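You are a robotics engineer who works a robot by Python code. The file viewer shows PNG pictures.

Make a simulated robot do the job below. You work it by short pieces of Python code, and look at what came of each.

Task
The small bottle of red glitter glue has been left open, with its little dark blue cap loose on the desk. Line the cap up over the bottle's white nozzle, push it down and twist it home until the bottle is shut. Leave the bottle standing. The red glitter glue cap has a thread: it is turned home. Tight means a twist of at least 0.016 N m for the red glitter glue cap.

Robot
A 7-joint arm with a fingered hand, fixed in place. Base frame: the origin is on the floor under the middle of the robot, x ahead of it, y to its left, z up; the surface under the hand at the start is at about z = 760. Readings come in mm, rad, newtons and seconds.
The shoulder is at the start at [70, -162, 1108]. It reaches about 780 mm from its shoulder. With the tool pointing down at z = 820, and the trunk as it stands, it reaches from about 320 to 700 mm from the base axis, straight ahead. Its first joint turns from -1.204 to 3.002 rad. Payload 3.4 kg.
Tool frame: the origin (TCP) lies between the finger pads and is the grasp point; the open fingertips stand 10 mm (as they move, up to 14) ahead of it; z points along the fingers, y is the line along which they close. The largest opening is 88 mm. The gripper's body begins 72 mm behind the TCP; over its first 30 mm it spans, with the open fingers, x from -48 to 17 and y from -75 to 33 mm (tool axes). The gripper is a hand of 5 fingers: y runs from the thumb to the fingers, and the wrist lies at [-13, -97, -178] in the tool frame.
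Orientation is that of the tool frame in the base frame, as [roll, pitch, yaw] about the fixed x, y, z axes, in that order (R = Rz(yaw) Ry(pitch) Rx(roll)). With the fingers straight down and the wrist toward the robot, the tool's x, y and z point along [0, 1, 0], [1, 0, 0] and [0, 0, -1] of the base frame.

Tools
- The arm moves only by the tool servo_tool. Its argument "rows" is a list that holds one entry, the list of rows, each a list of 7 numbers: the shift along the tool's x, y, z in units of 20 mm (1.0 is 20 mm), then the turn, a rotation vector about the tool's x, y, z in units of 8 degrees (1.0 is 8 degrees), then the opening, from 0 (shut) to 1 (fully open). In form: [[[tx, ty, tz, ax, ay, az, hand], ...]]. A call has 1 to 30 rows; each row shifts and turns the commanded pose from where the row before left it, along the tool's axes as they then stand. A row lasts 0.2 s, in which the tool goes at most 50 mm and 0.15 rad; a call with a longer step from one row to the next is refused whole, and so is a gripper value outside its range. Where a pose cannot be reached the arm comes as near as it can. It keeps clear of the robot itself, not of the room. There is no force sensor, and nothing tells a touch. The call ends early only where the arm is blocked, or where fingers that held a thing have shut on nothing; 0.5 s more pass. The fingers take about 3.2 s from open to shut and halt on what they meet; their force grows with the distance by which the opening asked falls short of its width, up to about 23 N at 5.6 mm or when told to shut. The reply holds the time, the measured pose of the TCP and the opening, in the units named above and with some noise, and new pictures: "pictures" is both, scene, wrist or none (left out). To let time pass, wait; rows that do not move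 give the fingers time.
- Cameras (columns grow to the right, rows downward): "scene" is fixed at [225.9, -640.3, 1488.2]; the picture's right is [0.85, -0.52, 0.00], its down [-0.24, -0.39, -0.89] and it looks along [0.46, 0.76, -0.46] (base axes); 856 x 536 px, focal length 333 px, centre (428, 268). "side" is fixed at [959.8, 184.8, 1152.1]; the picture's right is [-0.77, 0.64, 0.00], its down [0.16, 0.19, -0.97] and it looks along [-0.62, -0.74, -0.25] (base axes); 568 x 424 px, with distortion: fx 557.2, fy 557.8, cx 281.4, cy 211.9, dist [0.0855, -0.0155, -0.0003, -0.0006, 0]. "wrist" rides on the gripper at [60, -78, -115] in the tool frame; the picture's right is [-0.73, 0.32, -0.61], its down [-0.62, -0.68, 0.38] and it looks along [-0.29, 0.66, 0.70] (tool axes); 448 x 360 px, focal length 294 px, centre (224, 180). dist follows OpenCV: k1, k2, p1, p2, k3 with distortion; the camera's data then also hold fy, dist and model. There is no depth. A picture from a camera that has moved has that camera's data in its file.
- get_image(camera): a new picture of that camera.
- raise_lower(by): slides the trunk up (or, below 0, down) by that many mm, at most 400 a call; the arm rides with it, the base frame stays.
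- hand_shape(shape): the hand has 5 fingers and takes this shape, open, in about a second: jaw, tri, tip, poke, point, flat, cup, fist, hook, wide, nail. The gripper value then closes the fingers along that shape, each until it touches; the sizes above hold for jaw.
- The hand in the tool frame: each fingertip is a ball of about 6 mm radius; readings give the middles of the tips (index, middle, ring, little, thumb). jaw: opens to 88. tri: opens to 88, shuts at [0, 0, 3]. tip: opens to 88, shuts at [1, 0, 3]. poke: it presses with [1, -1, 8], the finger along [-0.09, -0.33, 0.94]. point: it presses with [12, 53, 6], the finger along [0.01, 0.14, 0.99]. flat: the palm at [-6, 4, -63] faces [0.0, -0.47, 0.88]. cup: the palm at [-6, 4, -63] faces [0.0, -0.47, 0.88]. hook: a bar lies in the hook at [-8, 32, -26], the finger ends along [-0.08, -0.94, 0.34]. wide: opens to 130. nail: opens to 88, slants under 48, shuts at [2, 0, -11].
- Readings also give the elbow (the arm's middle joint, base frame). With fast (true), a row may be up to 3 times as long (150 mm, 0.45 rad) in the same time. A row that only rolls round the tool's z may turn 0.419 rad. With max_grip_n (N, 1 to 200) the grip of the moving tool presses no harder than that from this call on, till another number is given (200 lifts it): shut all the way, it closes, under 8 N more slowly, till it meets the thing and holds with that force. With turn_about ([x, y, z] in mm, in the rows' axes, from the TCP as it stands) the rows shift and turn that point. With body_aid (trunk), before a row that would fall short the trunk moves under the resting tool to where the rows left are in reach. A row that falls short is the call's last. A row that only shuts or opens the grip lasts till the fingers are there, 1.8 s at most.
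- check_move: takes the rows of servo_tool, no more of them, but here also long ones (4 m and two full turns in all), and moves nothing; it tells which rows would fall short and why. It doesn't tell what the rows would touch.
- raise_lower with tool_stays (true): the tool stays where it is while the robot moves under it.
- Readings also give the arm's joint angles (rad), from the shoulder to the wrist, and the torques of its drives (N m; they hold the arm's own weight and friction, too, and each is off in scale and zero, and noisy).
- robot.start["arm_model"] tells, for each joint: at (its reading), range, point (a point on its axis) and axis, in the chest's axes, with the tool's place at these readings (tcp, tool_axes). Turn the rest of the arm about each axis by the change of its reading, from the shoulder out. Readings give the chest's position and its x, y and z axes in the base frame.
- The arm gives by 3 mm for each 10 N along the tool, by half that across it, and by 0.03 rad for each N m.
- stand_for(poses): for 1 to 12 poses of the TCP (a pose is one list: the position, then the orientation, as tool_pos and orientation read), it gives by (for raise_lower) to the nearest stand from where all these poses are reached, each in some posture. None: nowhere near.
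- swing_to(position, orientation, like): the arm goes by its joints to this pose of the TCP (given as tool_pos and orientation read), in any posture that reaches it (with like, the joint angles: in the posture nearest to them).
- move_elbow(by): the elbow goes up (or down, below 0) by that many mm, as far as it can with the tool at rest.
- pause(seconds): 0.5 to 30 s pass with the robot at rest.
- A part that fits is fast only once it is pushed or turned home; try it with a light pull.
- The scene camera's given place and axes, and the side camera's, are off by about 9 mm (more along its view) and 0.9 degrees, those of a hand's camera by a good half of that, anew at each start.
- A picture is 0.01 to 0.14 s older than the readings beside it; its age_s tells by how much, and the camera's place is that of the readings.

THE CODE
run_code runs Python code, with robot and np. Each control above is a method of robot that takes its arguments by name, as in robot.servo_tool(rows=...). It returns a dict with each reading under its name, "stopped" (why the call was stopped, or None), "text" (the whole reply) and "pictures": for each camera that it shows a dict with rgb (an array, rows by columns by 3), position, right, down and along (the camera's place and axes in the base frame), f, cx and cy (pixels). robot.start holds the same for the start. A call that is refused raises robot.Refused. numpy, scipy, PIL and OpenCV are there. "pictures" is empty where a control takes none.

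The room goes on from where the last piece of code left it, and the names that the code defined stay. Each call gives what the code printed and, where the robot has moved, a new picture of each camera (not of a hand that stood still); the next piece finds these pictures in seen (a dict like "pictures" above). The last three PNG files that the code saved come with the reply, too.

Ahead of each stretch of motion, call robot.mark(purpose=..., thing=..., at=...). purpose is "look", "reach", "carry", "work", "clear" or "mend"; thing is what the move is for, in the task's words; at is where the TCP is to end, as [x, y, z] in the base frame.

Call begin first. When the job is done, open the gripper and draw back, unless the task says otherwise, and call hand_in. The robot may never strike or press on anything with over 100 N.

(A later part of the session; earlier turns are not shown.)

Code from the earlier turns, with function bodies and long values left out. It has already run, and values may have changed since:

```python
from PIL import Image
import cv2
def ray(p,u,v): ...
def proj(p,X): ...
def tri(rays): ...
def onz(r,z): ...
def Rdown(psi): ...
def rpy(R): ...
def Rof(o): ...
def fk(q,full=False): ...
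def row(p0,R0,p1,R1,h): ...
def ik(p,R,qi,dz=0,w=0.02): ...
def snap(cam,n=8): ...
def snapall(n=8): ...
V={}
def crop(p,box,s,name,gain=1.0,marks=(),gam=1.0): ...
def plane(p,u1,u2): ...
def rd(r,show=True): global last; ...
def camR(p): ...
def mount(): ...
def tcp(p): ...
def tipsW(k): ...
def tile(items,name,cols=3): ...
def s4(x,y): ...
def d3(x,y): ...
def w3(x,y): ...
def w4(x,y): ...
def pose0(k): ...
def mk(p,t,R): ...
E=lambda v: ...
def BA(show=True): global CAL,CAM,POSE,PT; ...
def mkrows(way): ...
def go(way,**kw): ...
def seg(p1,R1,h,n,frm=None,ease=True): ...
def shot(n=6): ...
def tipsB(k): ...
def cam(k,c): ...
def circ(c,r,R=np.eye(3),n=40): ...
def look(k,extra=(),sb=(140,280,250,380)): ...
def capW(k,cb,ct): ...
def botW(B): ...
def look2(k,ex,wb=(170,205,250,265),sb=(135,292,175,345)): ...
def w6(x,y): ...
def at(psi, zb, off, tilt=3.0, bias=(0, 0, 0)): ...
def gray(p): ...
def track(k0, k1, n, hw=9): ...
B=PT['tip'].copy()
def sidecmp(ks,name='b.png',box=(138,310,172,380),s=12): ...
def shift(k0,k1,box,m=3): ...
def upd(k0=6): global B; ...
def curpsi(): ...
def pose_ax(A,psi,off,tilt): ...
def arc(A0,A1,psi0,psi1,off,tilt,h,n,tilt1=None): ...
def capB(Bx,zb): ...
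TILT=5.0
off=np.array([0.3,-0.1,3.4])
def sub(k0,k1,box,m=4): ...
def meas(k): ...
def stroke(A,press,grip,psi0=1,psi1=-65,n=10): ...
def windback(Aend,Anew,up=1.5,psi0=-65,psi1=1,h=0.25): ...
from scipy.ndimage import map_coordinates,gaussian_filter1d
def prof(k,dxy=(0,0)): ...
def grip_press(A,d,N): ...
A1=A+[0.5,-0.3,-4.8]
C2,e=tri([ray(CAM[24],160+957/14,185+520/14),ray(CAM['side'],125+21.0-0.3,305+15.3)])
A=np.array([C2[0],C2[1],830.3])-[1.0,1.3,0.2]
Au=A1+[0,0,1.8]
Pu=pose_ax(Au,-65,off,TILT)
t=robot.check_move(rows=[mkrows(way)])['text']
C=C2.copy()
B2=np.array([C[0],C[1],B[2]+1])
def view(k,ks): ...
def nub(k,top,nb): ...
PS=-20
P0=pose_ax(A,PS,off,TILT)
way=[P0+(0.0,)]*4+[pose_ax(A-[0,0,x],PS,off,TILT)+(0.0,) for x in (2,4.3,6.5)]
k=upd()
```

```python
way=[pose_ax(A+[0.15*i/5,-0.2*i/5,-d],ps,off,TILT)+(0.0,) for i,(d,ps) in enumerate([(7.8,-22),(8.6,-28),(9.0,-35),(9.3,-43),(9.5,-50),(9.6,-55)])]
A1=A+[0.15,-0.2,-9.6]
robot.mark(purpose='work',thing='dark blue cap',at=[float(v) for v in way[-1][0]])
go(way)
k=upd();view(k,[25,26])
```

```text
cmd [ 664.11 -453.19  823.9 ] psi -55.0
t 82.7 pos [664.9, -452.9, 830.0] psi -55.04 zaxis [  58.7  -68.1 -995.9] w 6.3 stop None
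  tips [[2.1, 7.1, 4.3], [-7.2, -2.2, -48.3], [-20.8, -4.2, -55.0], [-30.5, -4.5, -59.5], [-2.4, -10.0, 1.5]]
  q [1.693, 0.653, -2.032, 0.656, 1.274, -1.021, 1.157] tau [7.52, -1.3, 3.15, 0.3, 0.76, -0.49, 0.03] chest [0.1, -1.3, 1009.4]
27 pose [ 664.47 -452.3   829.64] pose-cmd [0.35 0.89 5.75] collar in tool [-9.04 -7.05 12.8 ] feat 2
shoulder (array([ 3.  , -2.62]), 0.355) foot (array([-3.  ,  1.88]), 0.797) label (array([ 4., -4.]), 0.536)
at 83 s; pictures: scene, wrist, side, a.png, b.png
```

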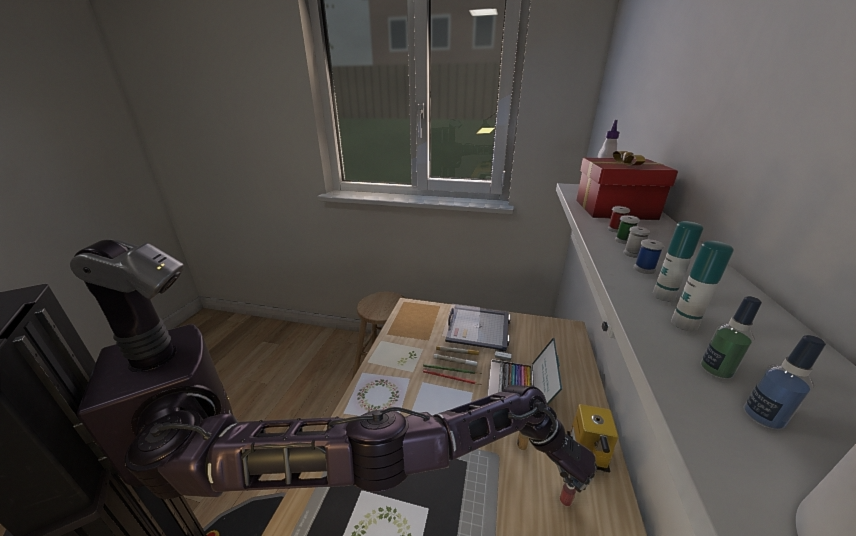

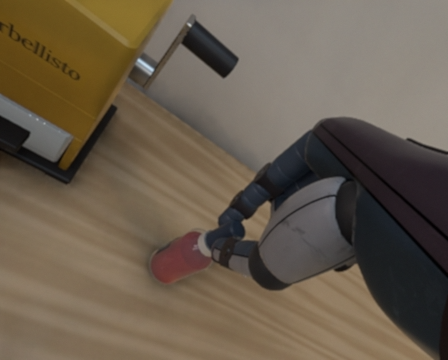

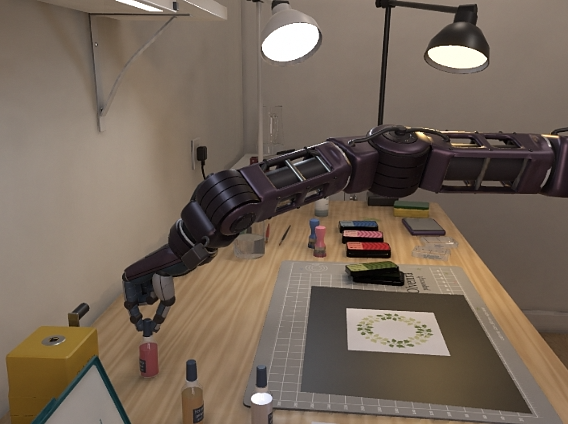

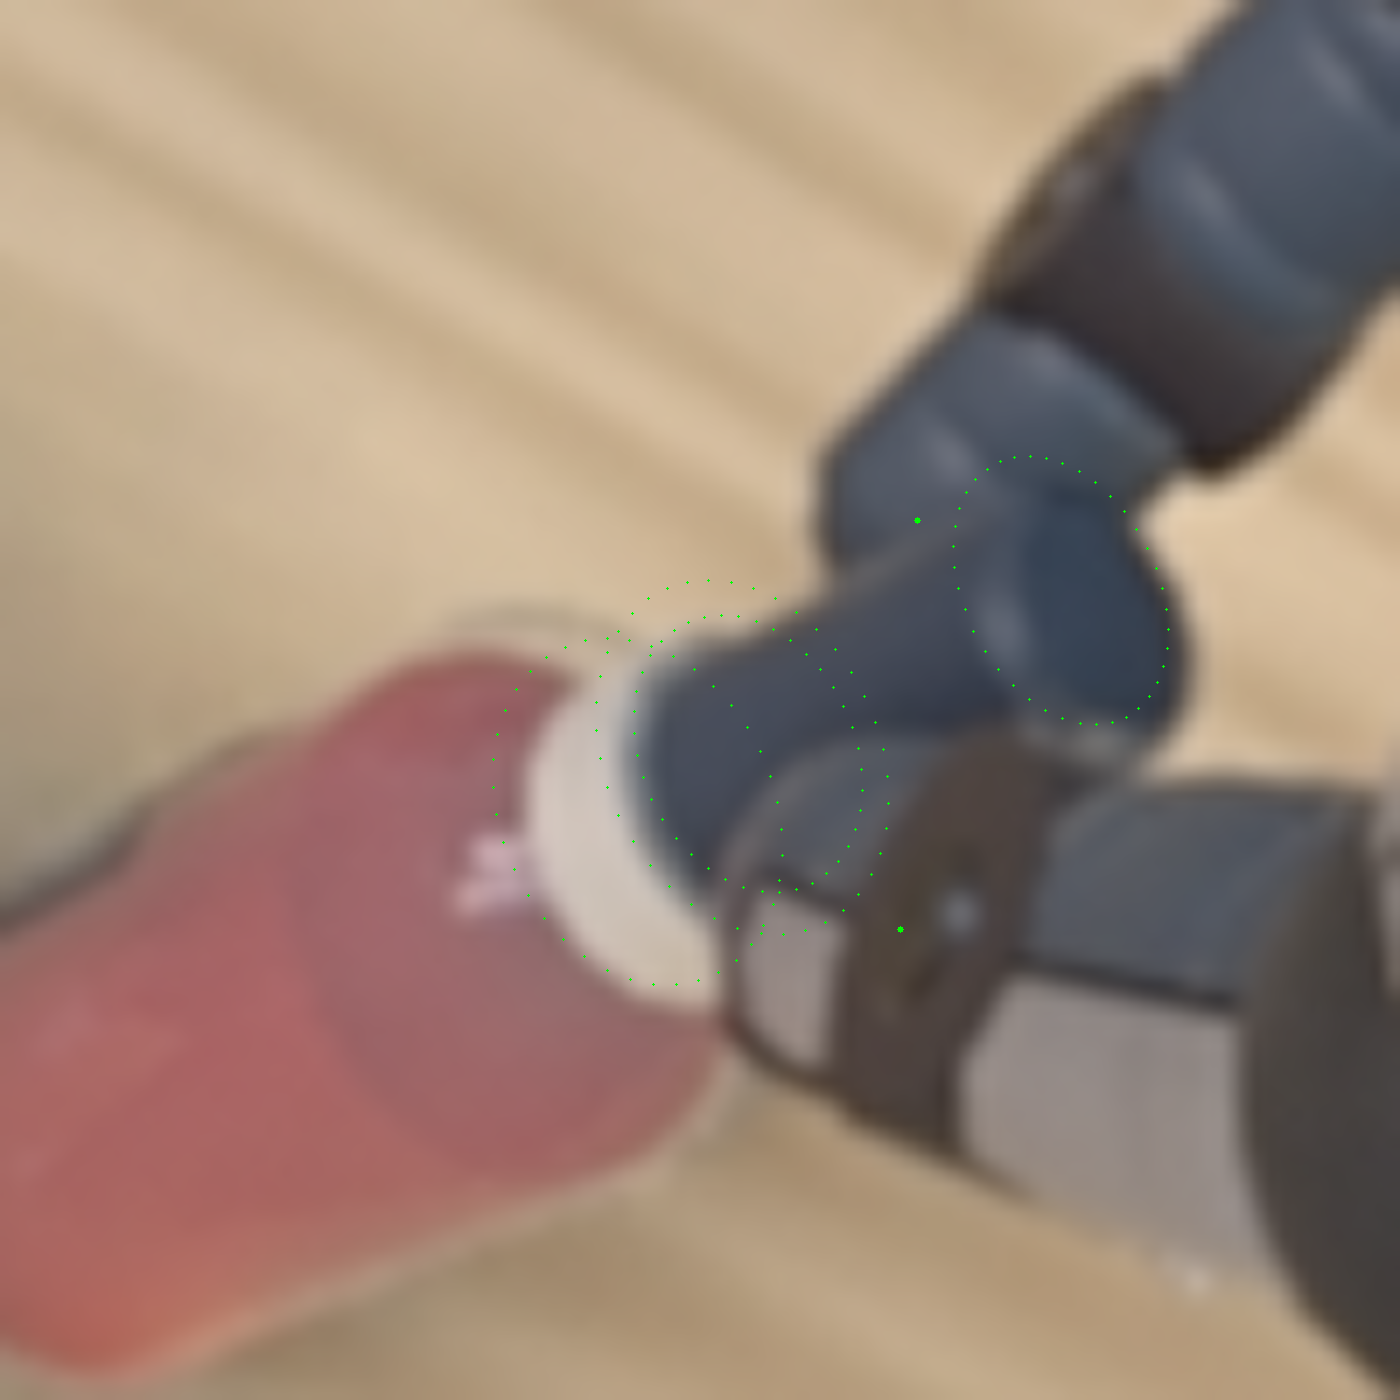

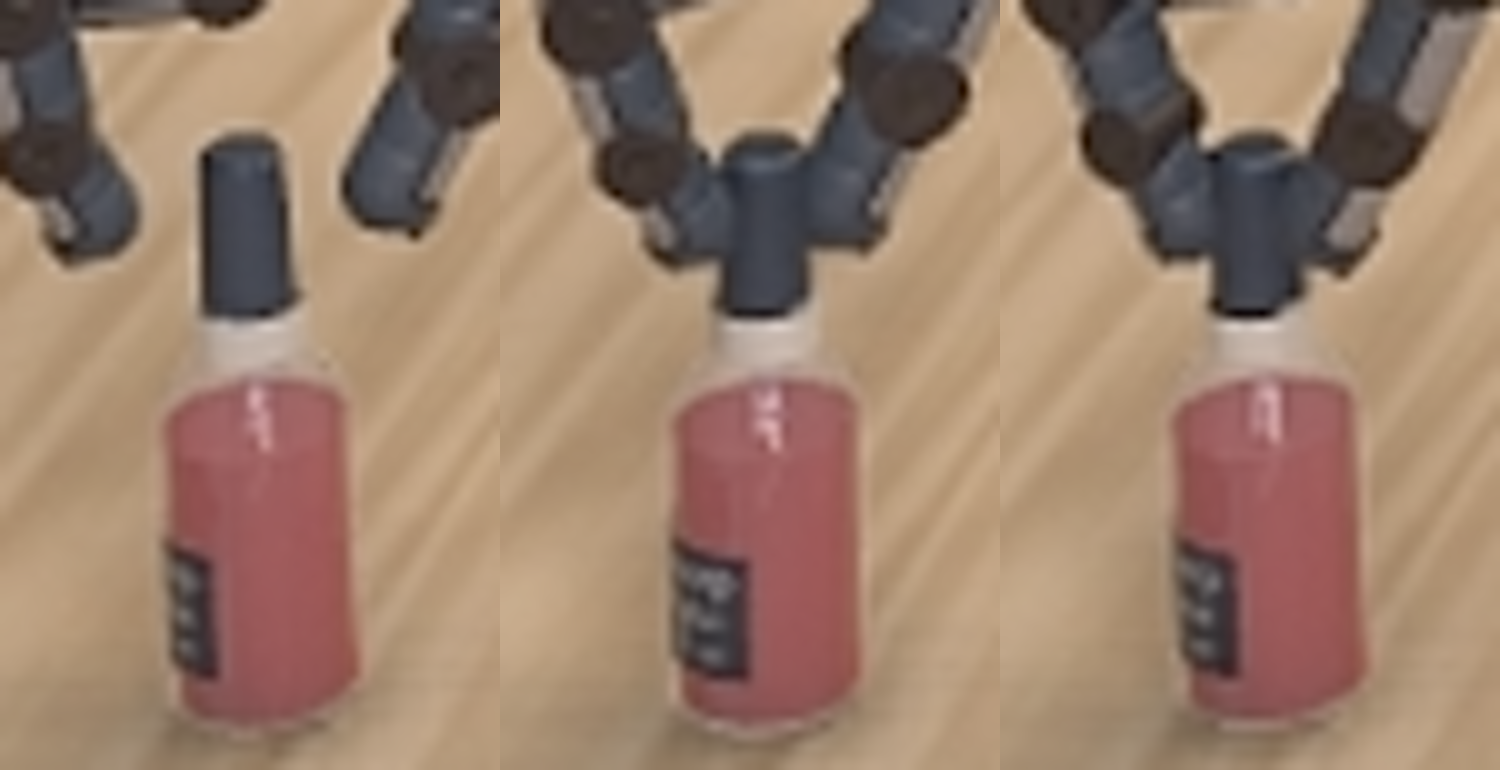

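```python
way=[pose_ax(A1-[0,0,0.1*i],ps,off,TILT)+(0.0,) for i,ps in enumerate([-58,-62,-65])]
qn=np.array(last['joint angles'])
for ps in (-62,-65,-67,-70): print(ps,ik(*pose_ax(A1,ps,off,TILT),qn,-102))
```

```text
-62 (array([ 1.64,  0.56, -2.03,  0.48,  1.3 , -1.07,  1.19]), np.float64(2.8516029259194105e-06))
-65 (array([ 1.62,  0.5 , -2.01,  0.37,  1.31, -1.09,  1.17]), np.float64(7.876745884580236e-06))
-67 (array([ 1.58,  0.43, -1.98,  0.2 ,  1.33, -1.1 ,  1.11]), np.float64(0.29232753683266366))
-70 (array([ 1.58,  0.42, -2.02,  0.2 ,  1.34, -1.12,  1.16]), np.float64(3.2287715255276592))
at 83 s; pictures: none, as the robot has not moved
```

```python
way=[pose_ax(A1-[0,0,0.1*i],ps,off,TILT)+(0.0,) for i,ps in enumerate([-58,-61.5,-64])];A1=A1-[0,0,0.2]
robot.mark(purpose='work',thing='dark blue cap',at=[float(v) for v in way[-1][0]])
go(way)
k=upd();view(k,[26,27])
def labang(k,rows):
    g=V[k]['side']['f32'];out=[]
    xs=np.arange(133,170,0.02)
    for y in rows:
        R_=map_coordinates(g[:,:,0],[np.full(len(xs),y),xs],order=3);G_=map_coordinates(g[:,:,1],[np.full(len(xs),y),xs],order=3)
        dR=np.gradient(R_);dG=np.gradient(G_)
        xr=xs[(xs>154)][np.argmax(dG[xs>154])];m=(xs>xr-16)&(xs<xr-4);xl=xs[m][np.argmax((dR-dG)[m])]
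        out.append(np.degrees(np.arcsin((xl-(xr-9.2))/9.6)))
    return round(float(np.median(out)),1)
print(labang(0,range(359,369)),[(j,labang(j,range(362,372))) for j in range(24,k+1)])
```

```text
cmd [ 664.11 -453.14  823.7 ] psi -64.0
t 83.8 pos [663.6, -452.0, 830.4] psi -63.96 zaxis [  43.8  -78.2 -996. ] w 6.6 stop None
  tips [[2.1, 7.1, 4.3], [-7.2, -2.2, -48.3], [-20.8, -4.2, -55.0], [-30.5, -4.5, -59.5], [-0.8, -9.3, 0.1]]
  q [1.655, 0.555, -2.023, 0.494, 1.278, -1.105, 1.225] tau [9.18, -0.54, 2.24, 0.68, 0.77, -0.36, 0.04] chest [-1.2, -0.8, 1009.2]
28 pose [ 663.66 -451.85  829.64] pose-cmd [-0.45  1.28  5.95] collar in tool [-9.29 -4.88 12.99] feat 1
shoulder (array([-3.  ,  0.56]), 0.286) foot (array([-3.  ,  1.88]), 0.873) label (array([-3.06, -2.44]), 0.49)
-15.8 [(24, -24.3), (25, -29.6), (26, -10.8), (27, -19.6), (28, -31.0)]
at 84 s; pictures: scene, wrist, side, a.png, b.png
```

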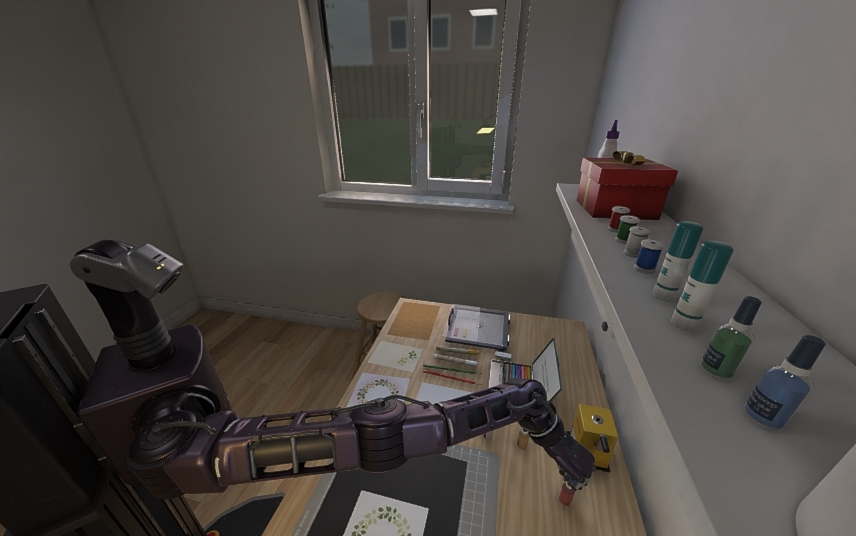

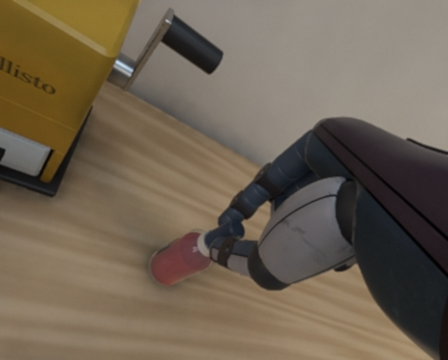

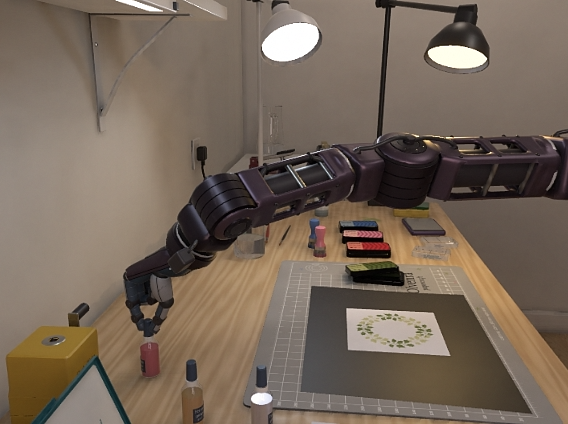

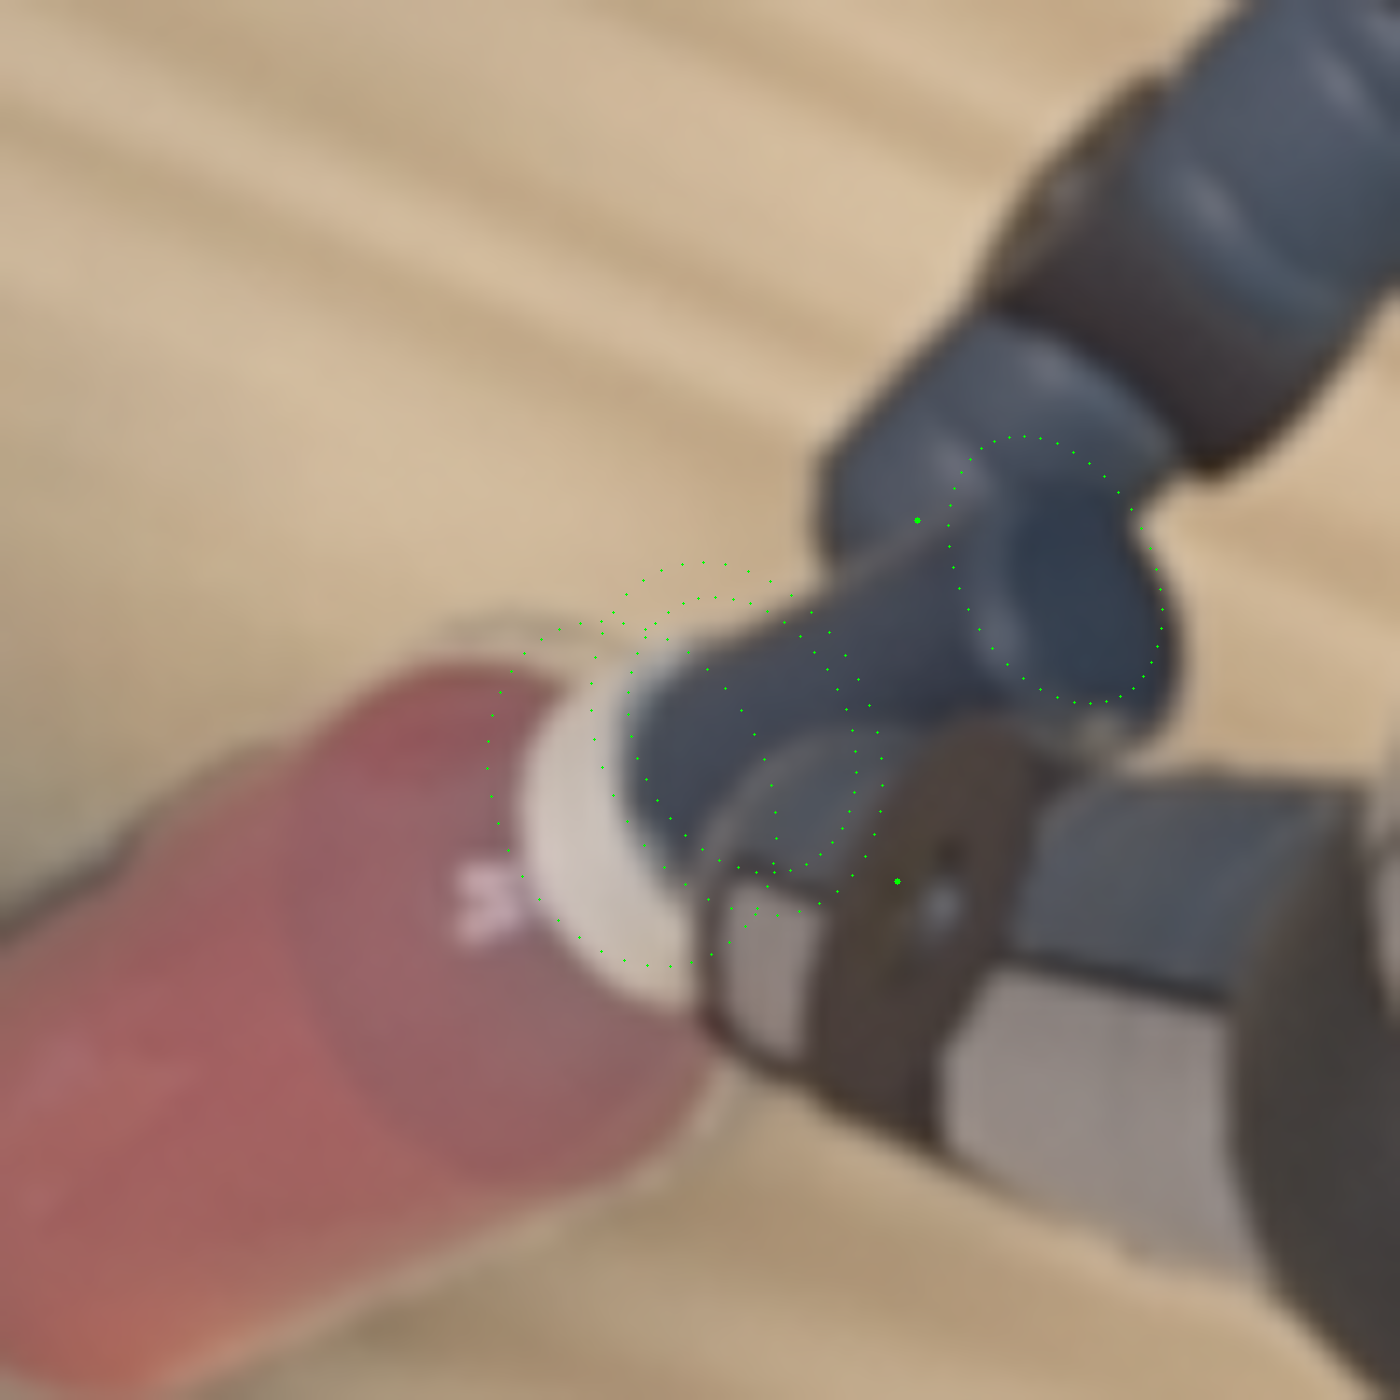

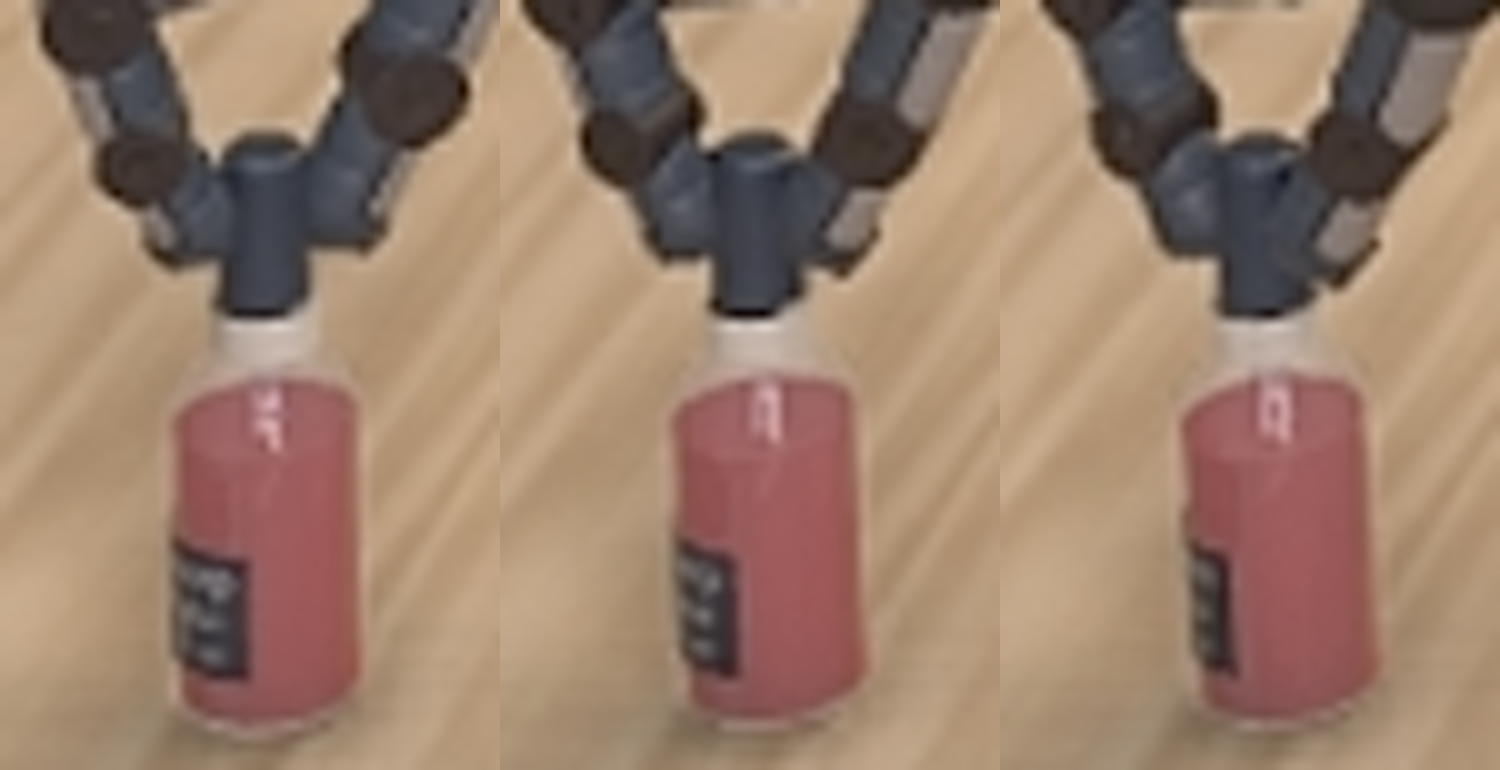

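```python
way=[pose_ax(A1+[0,0,d],-64,off,TILT)+(0.4,) for d in (2.0,5.0,6.0,7.0)]
p0,R0=way[-1][:2];p1=p0+[0,0,55];p2=np.array([640,-440,910.]);p3=np.array([570,-390,940.])
for i in range(1,10):
    s=i/9;s=0.4*s+0.6*(3*s*s-2*s**3);e=3*s*s-2*s**3
    way.append(((1-s)**3*p0+3*s*(1-s)**2*p1+3*s*s*(1-s)*p2+s**3*p3,Rdown(-64+19*e)@E([-np.radians(TILT),0,0]),1.0))
t=robot.check_move(rows=[mkrows(way)])['text'];print(t[:200]);assert t.startswith('every')
robot.mark(purpose='clear',thing='dark blue cap',at=[float(v) for v in p3])
go(way)
k=shot();BA(False)
print(labang(0,range(359,369)),labang(k,range(362,372)))
sidecmp([0,25,k],box=(125,305,215,400),s=6)
u=proj(CAM[k],[C[0],C[1],805]).astype(int);print(u)
crop(V[k]['wrist'],(max(0,u[0]-45),max(0,u[1]-45),u[0]+45,u[1]+45),11,'a.png',1.4,[],0.8)
a=np.hstack([V[0]['scene']['rgb'][290:,330:660],V[k]['scene']['rgb'][290:,330:660]]);Image.fromarray(cv2.resize(a,None,fx=2.5,fy=2.5,interpolation=cv2.INTER_CUBIC)).save('c.png')
```

```text
every row is in reach
fingertips at the last pose, as now bent (base frame): [[577.0, -393.0, 937.0], [561.0, -390.0, 989.0], [549.0, -398.0, 994.0], [542.0, -405.0, 998.0], [562.0, -383.0, 938.0]]
cmd [ 570. -390.  940.] psi -45.0
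t 86.9 pos [570.3, -390.3, 940.1] psi -44.97 zaxis [  63.3  -63.2 -996. ] w 82.6 stop None
  tips [[0.4, 49.2, 1.9], [-6.7, -3.1, -39.8], [-20.2, -5.6, -47.2], [-30.8, -7.1, -51.6], [0.8, -49.8, 1.0]]
  q [2.176, 0.99, -2.119, 1.536, 1.178, -1.342, 1.328] tau [10.18, -4.89, 6.8, -0.84, -0.4, 0.15, 0.05] chest [0.3, -2.0, 1008.5]
-15.8 -34.4
[160 181]
at 87 s; pictures: scene, wrist, side, b.png, a.png, c.png
```

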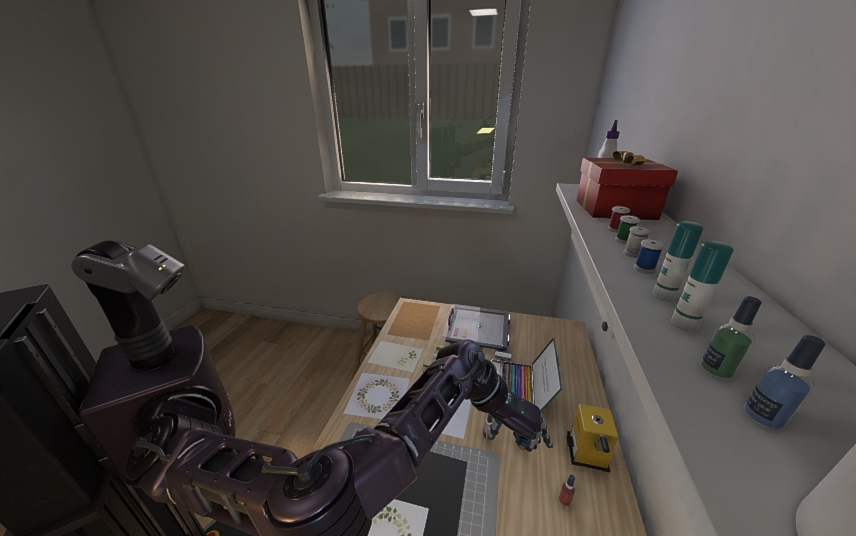

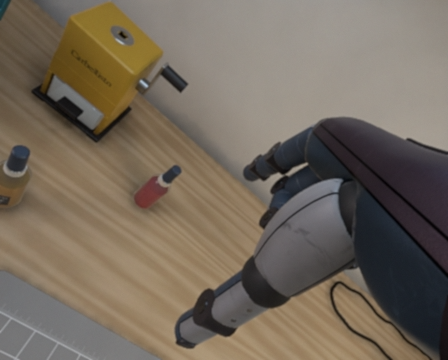

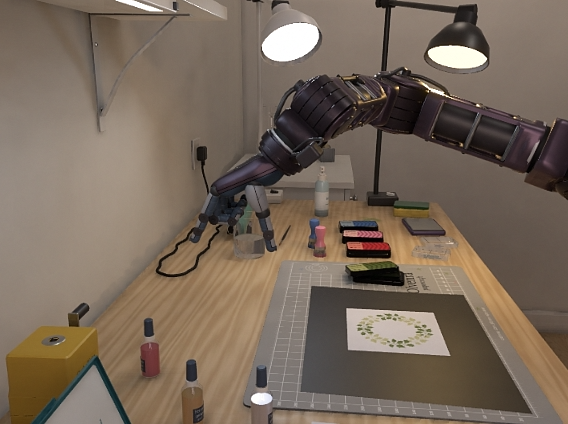

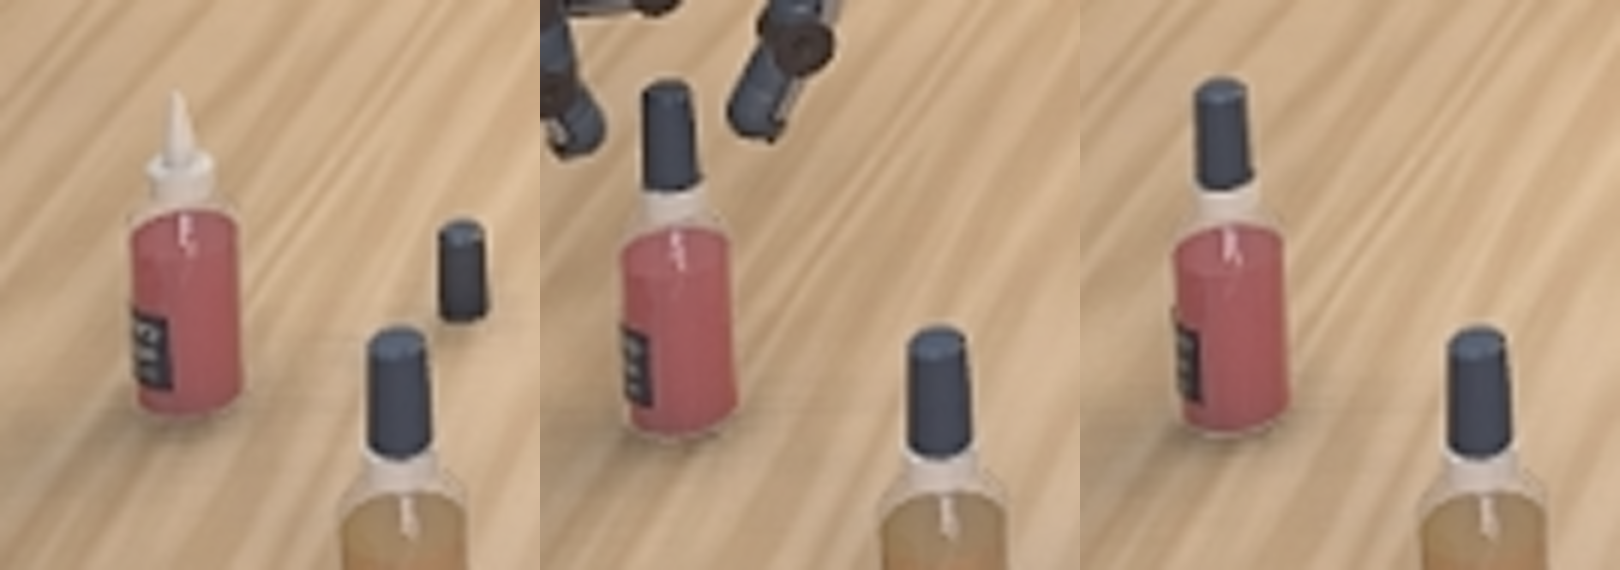

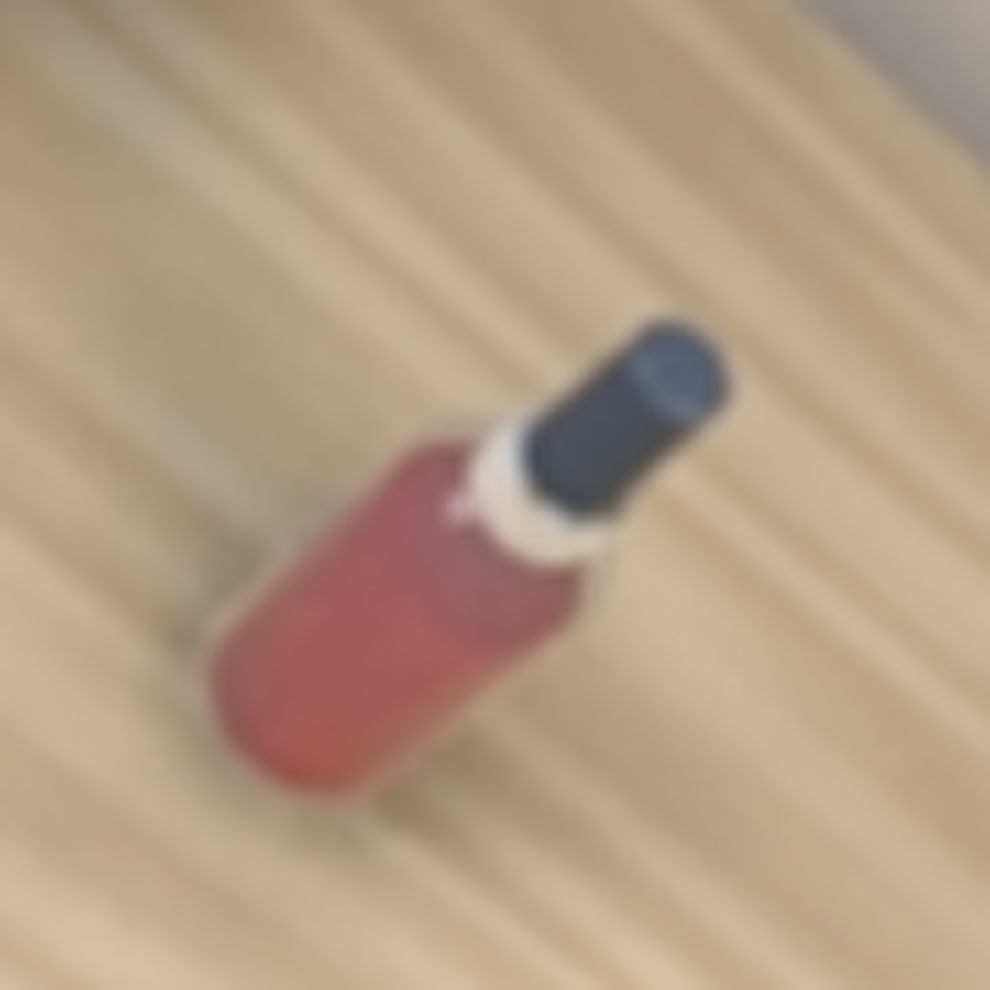

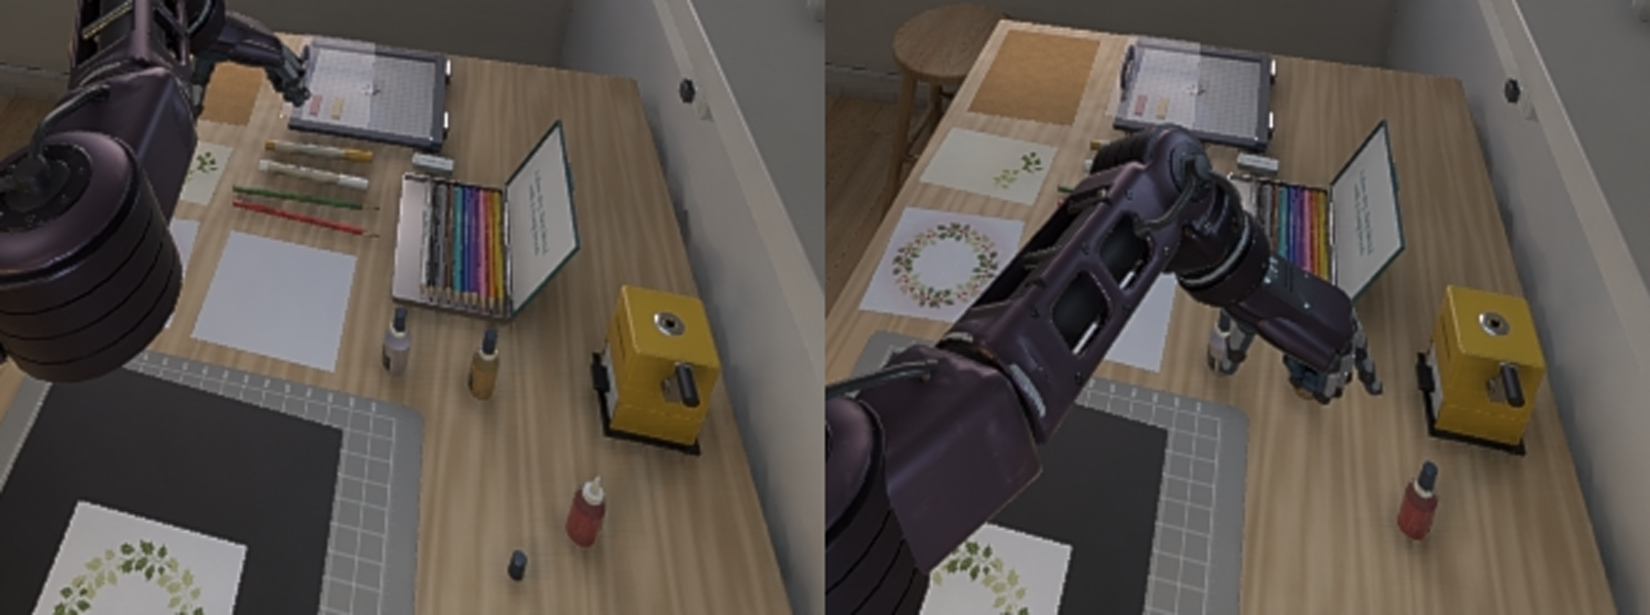

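Request:
hand_in()

```text
Handed in.
```

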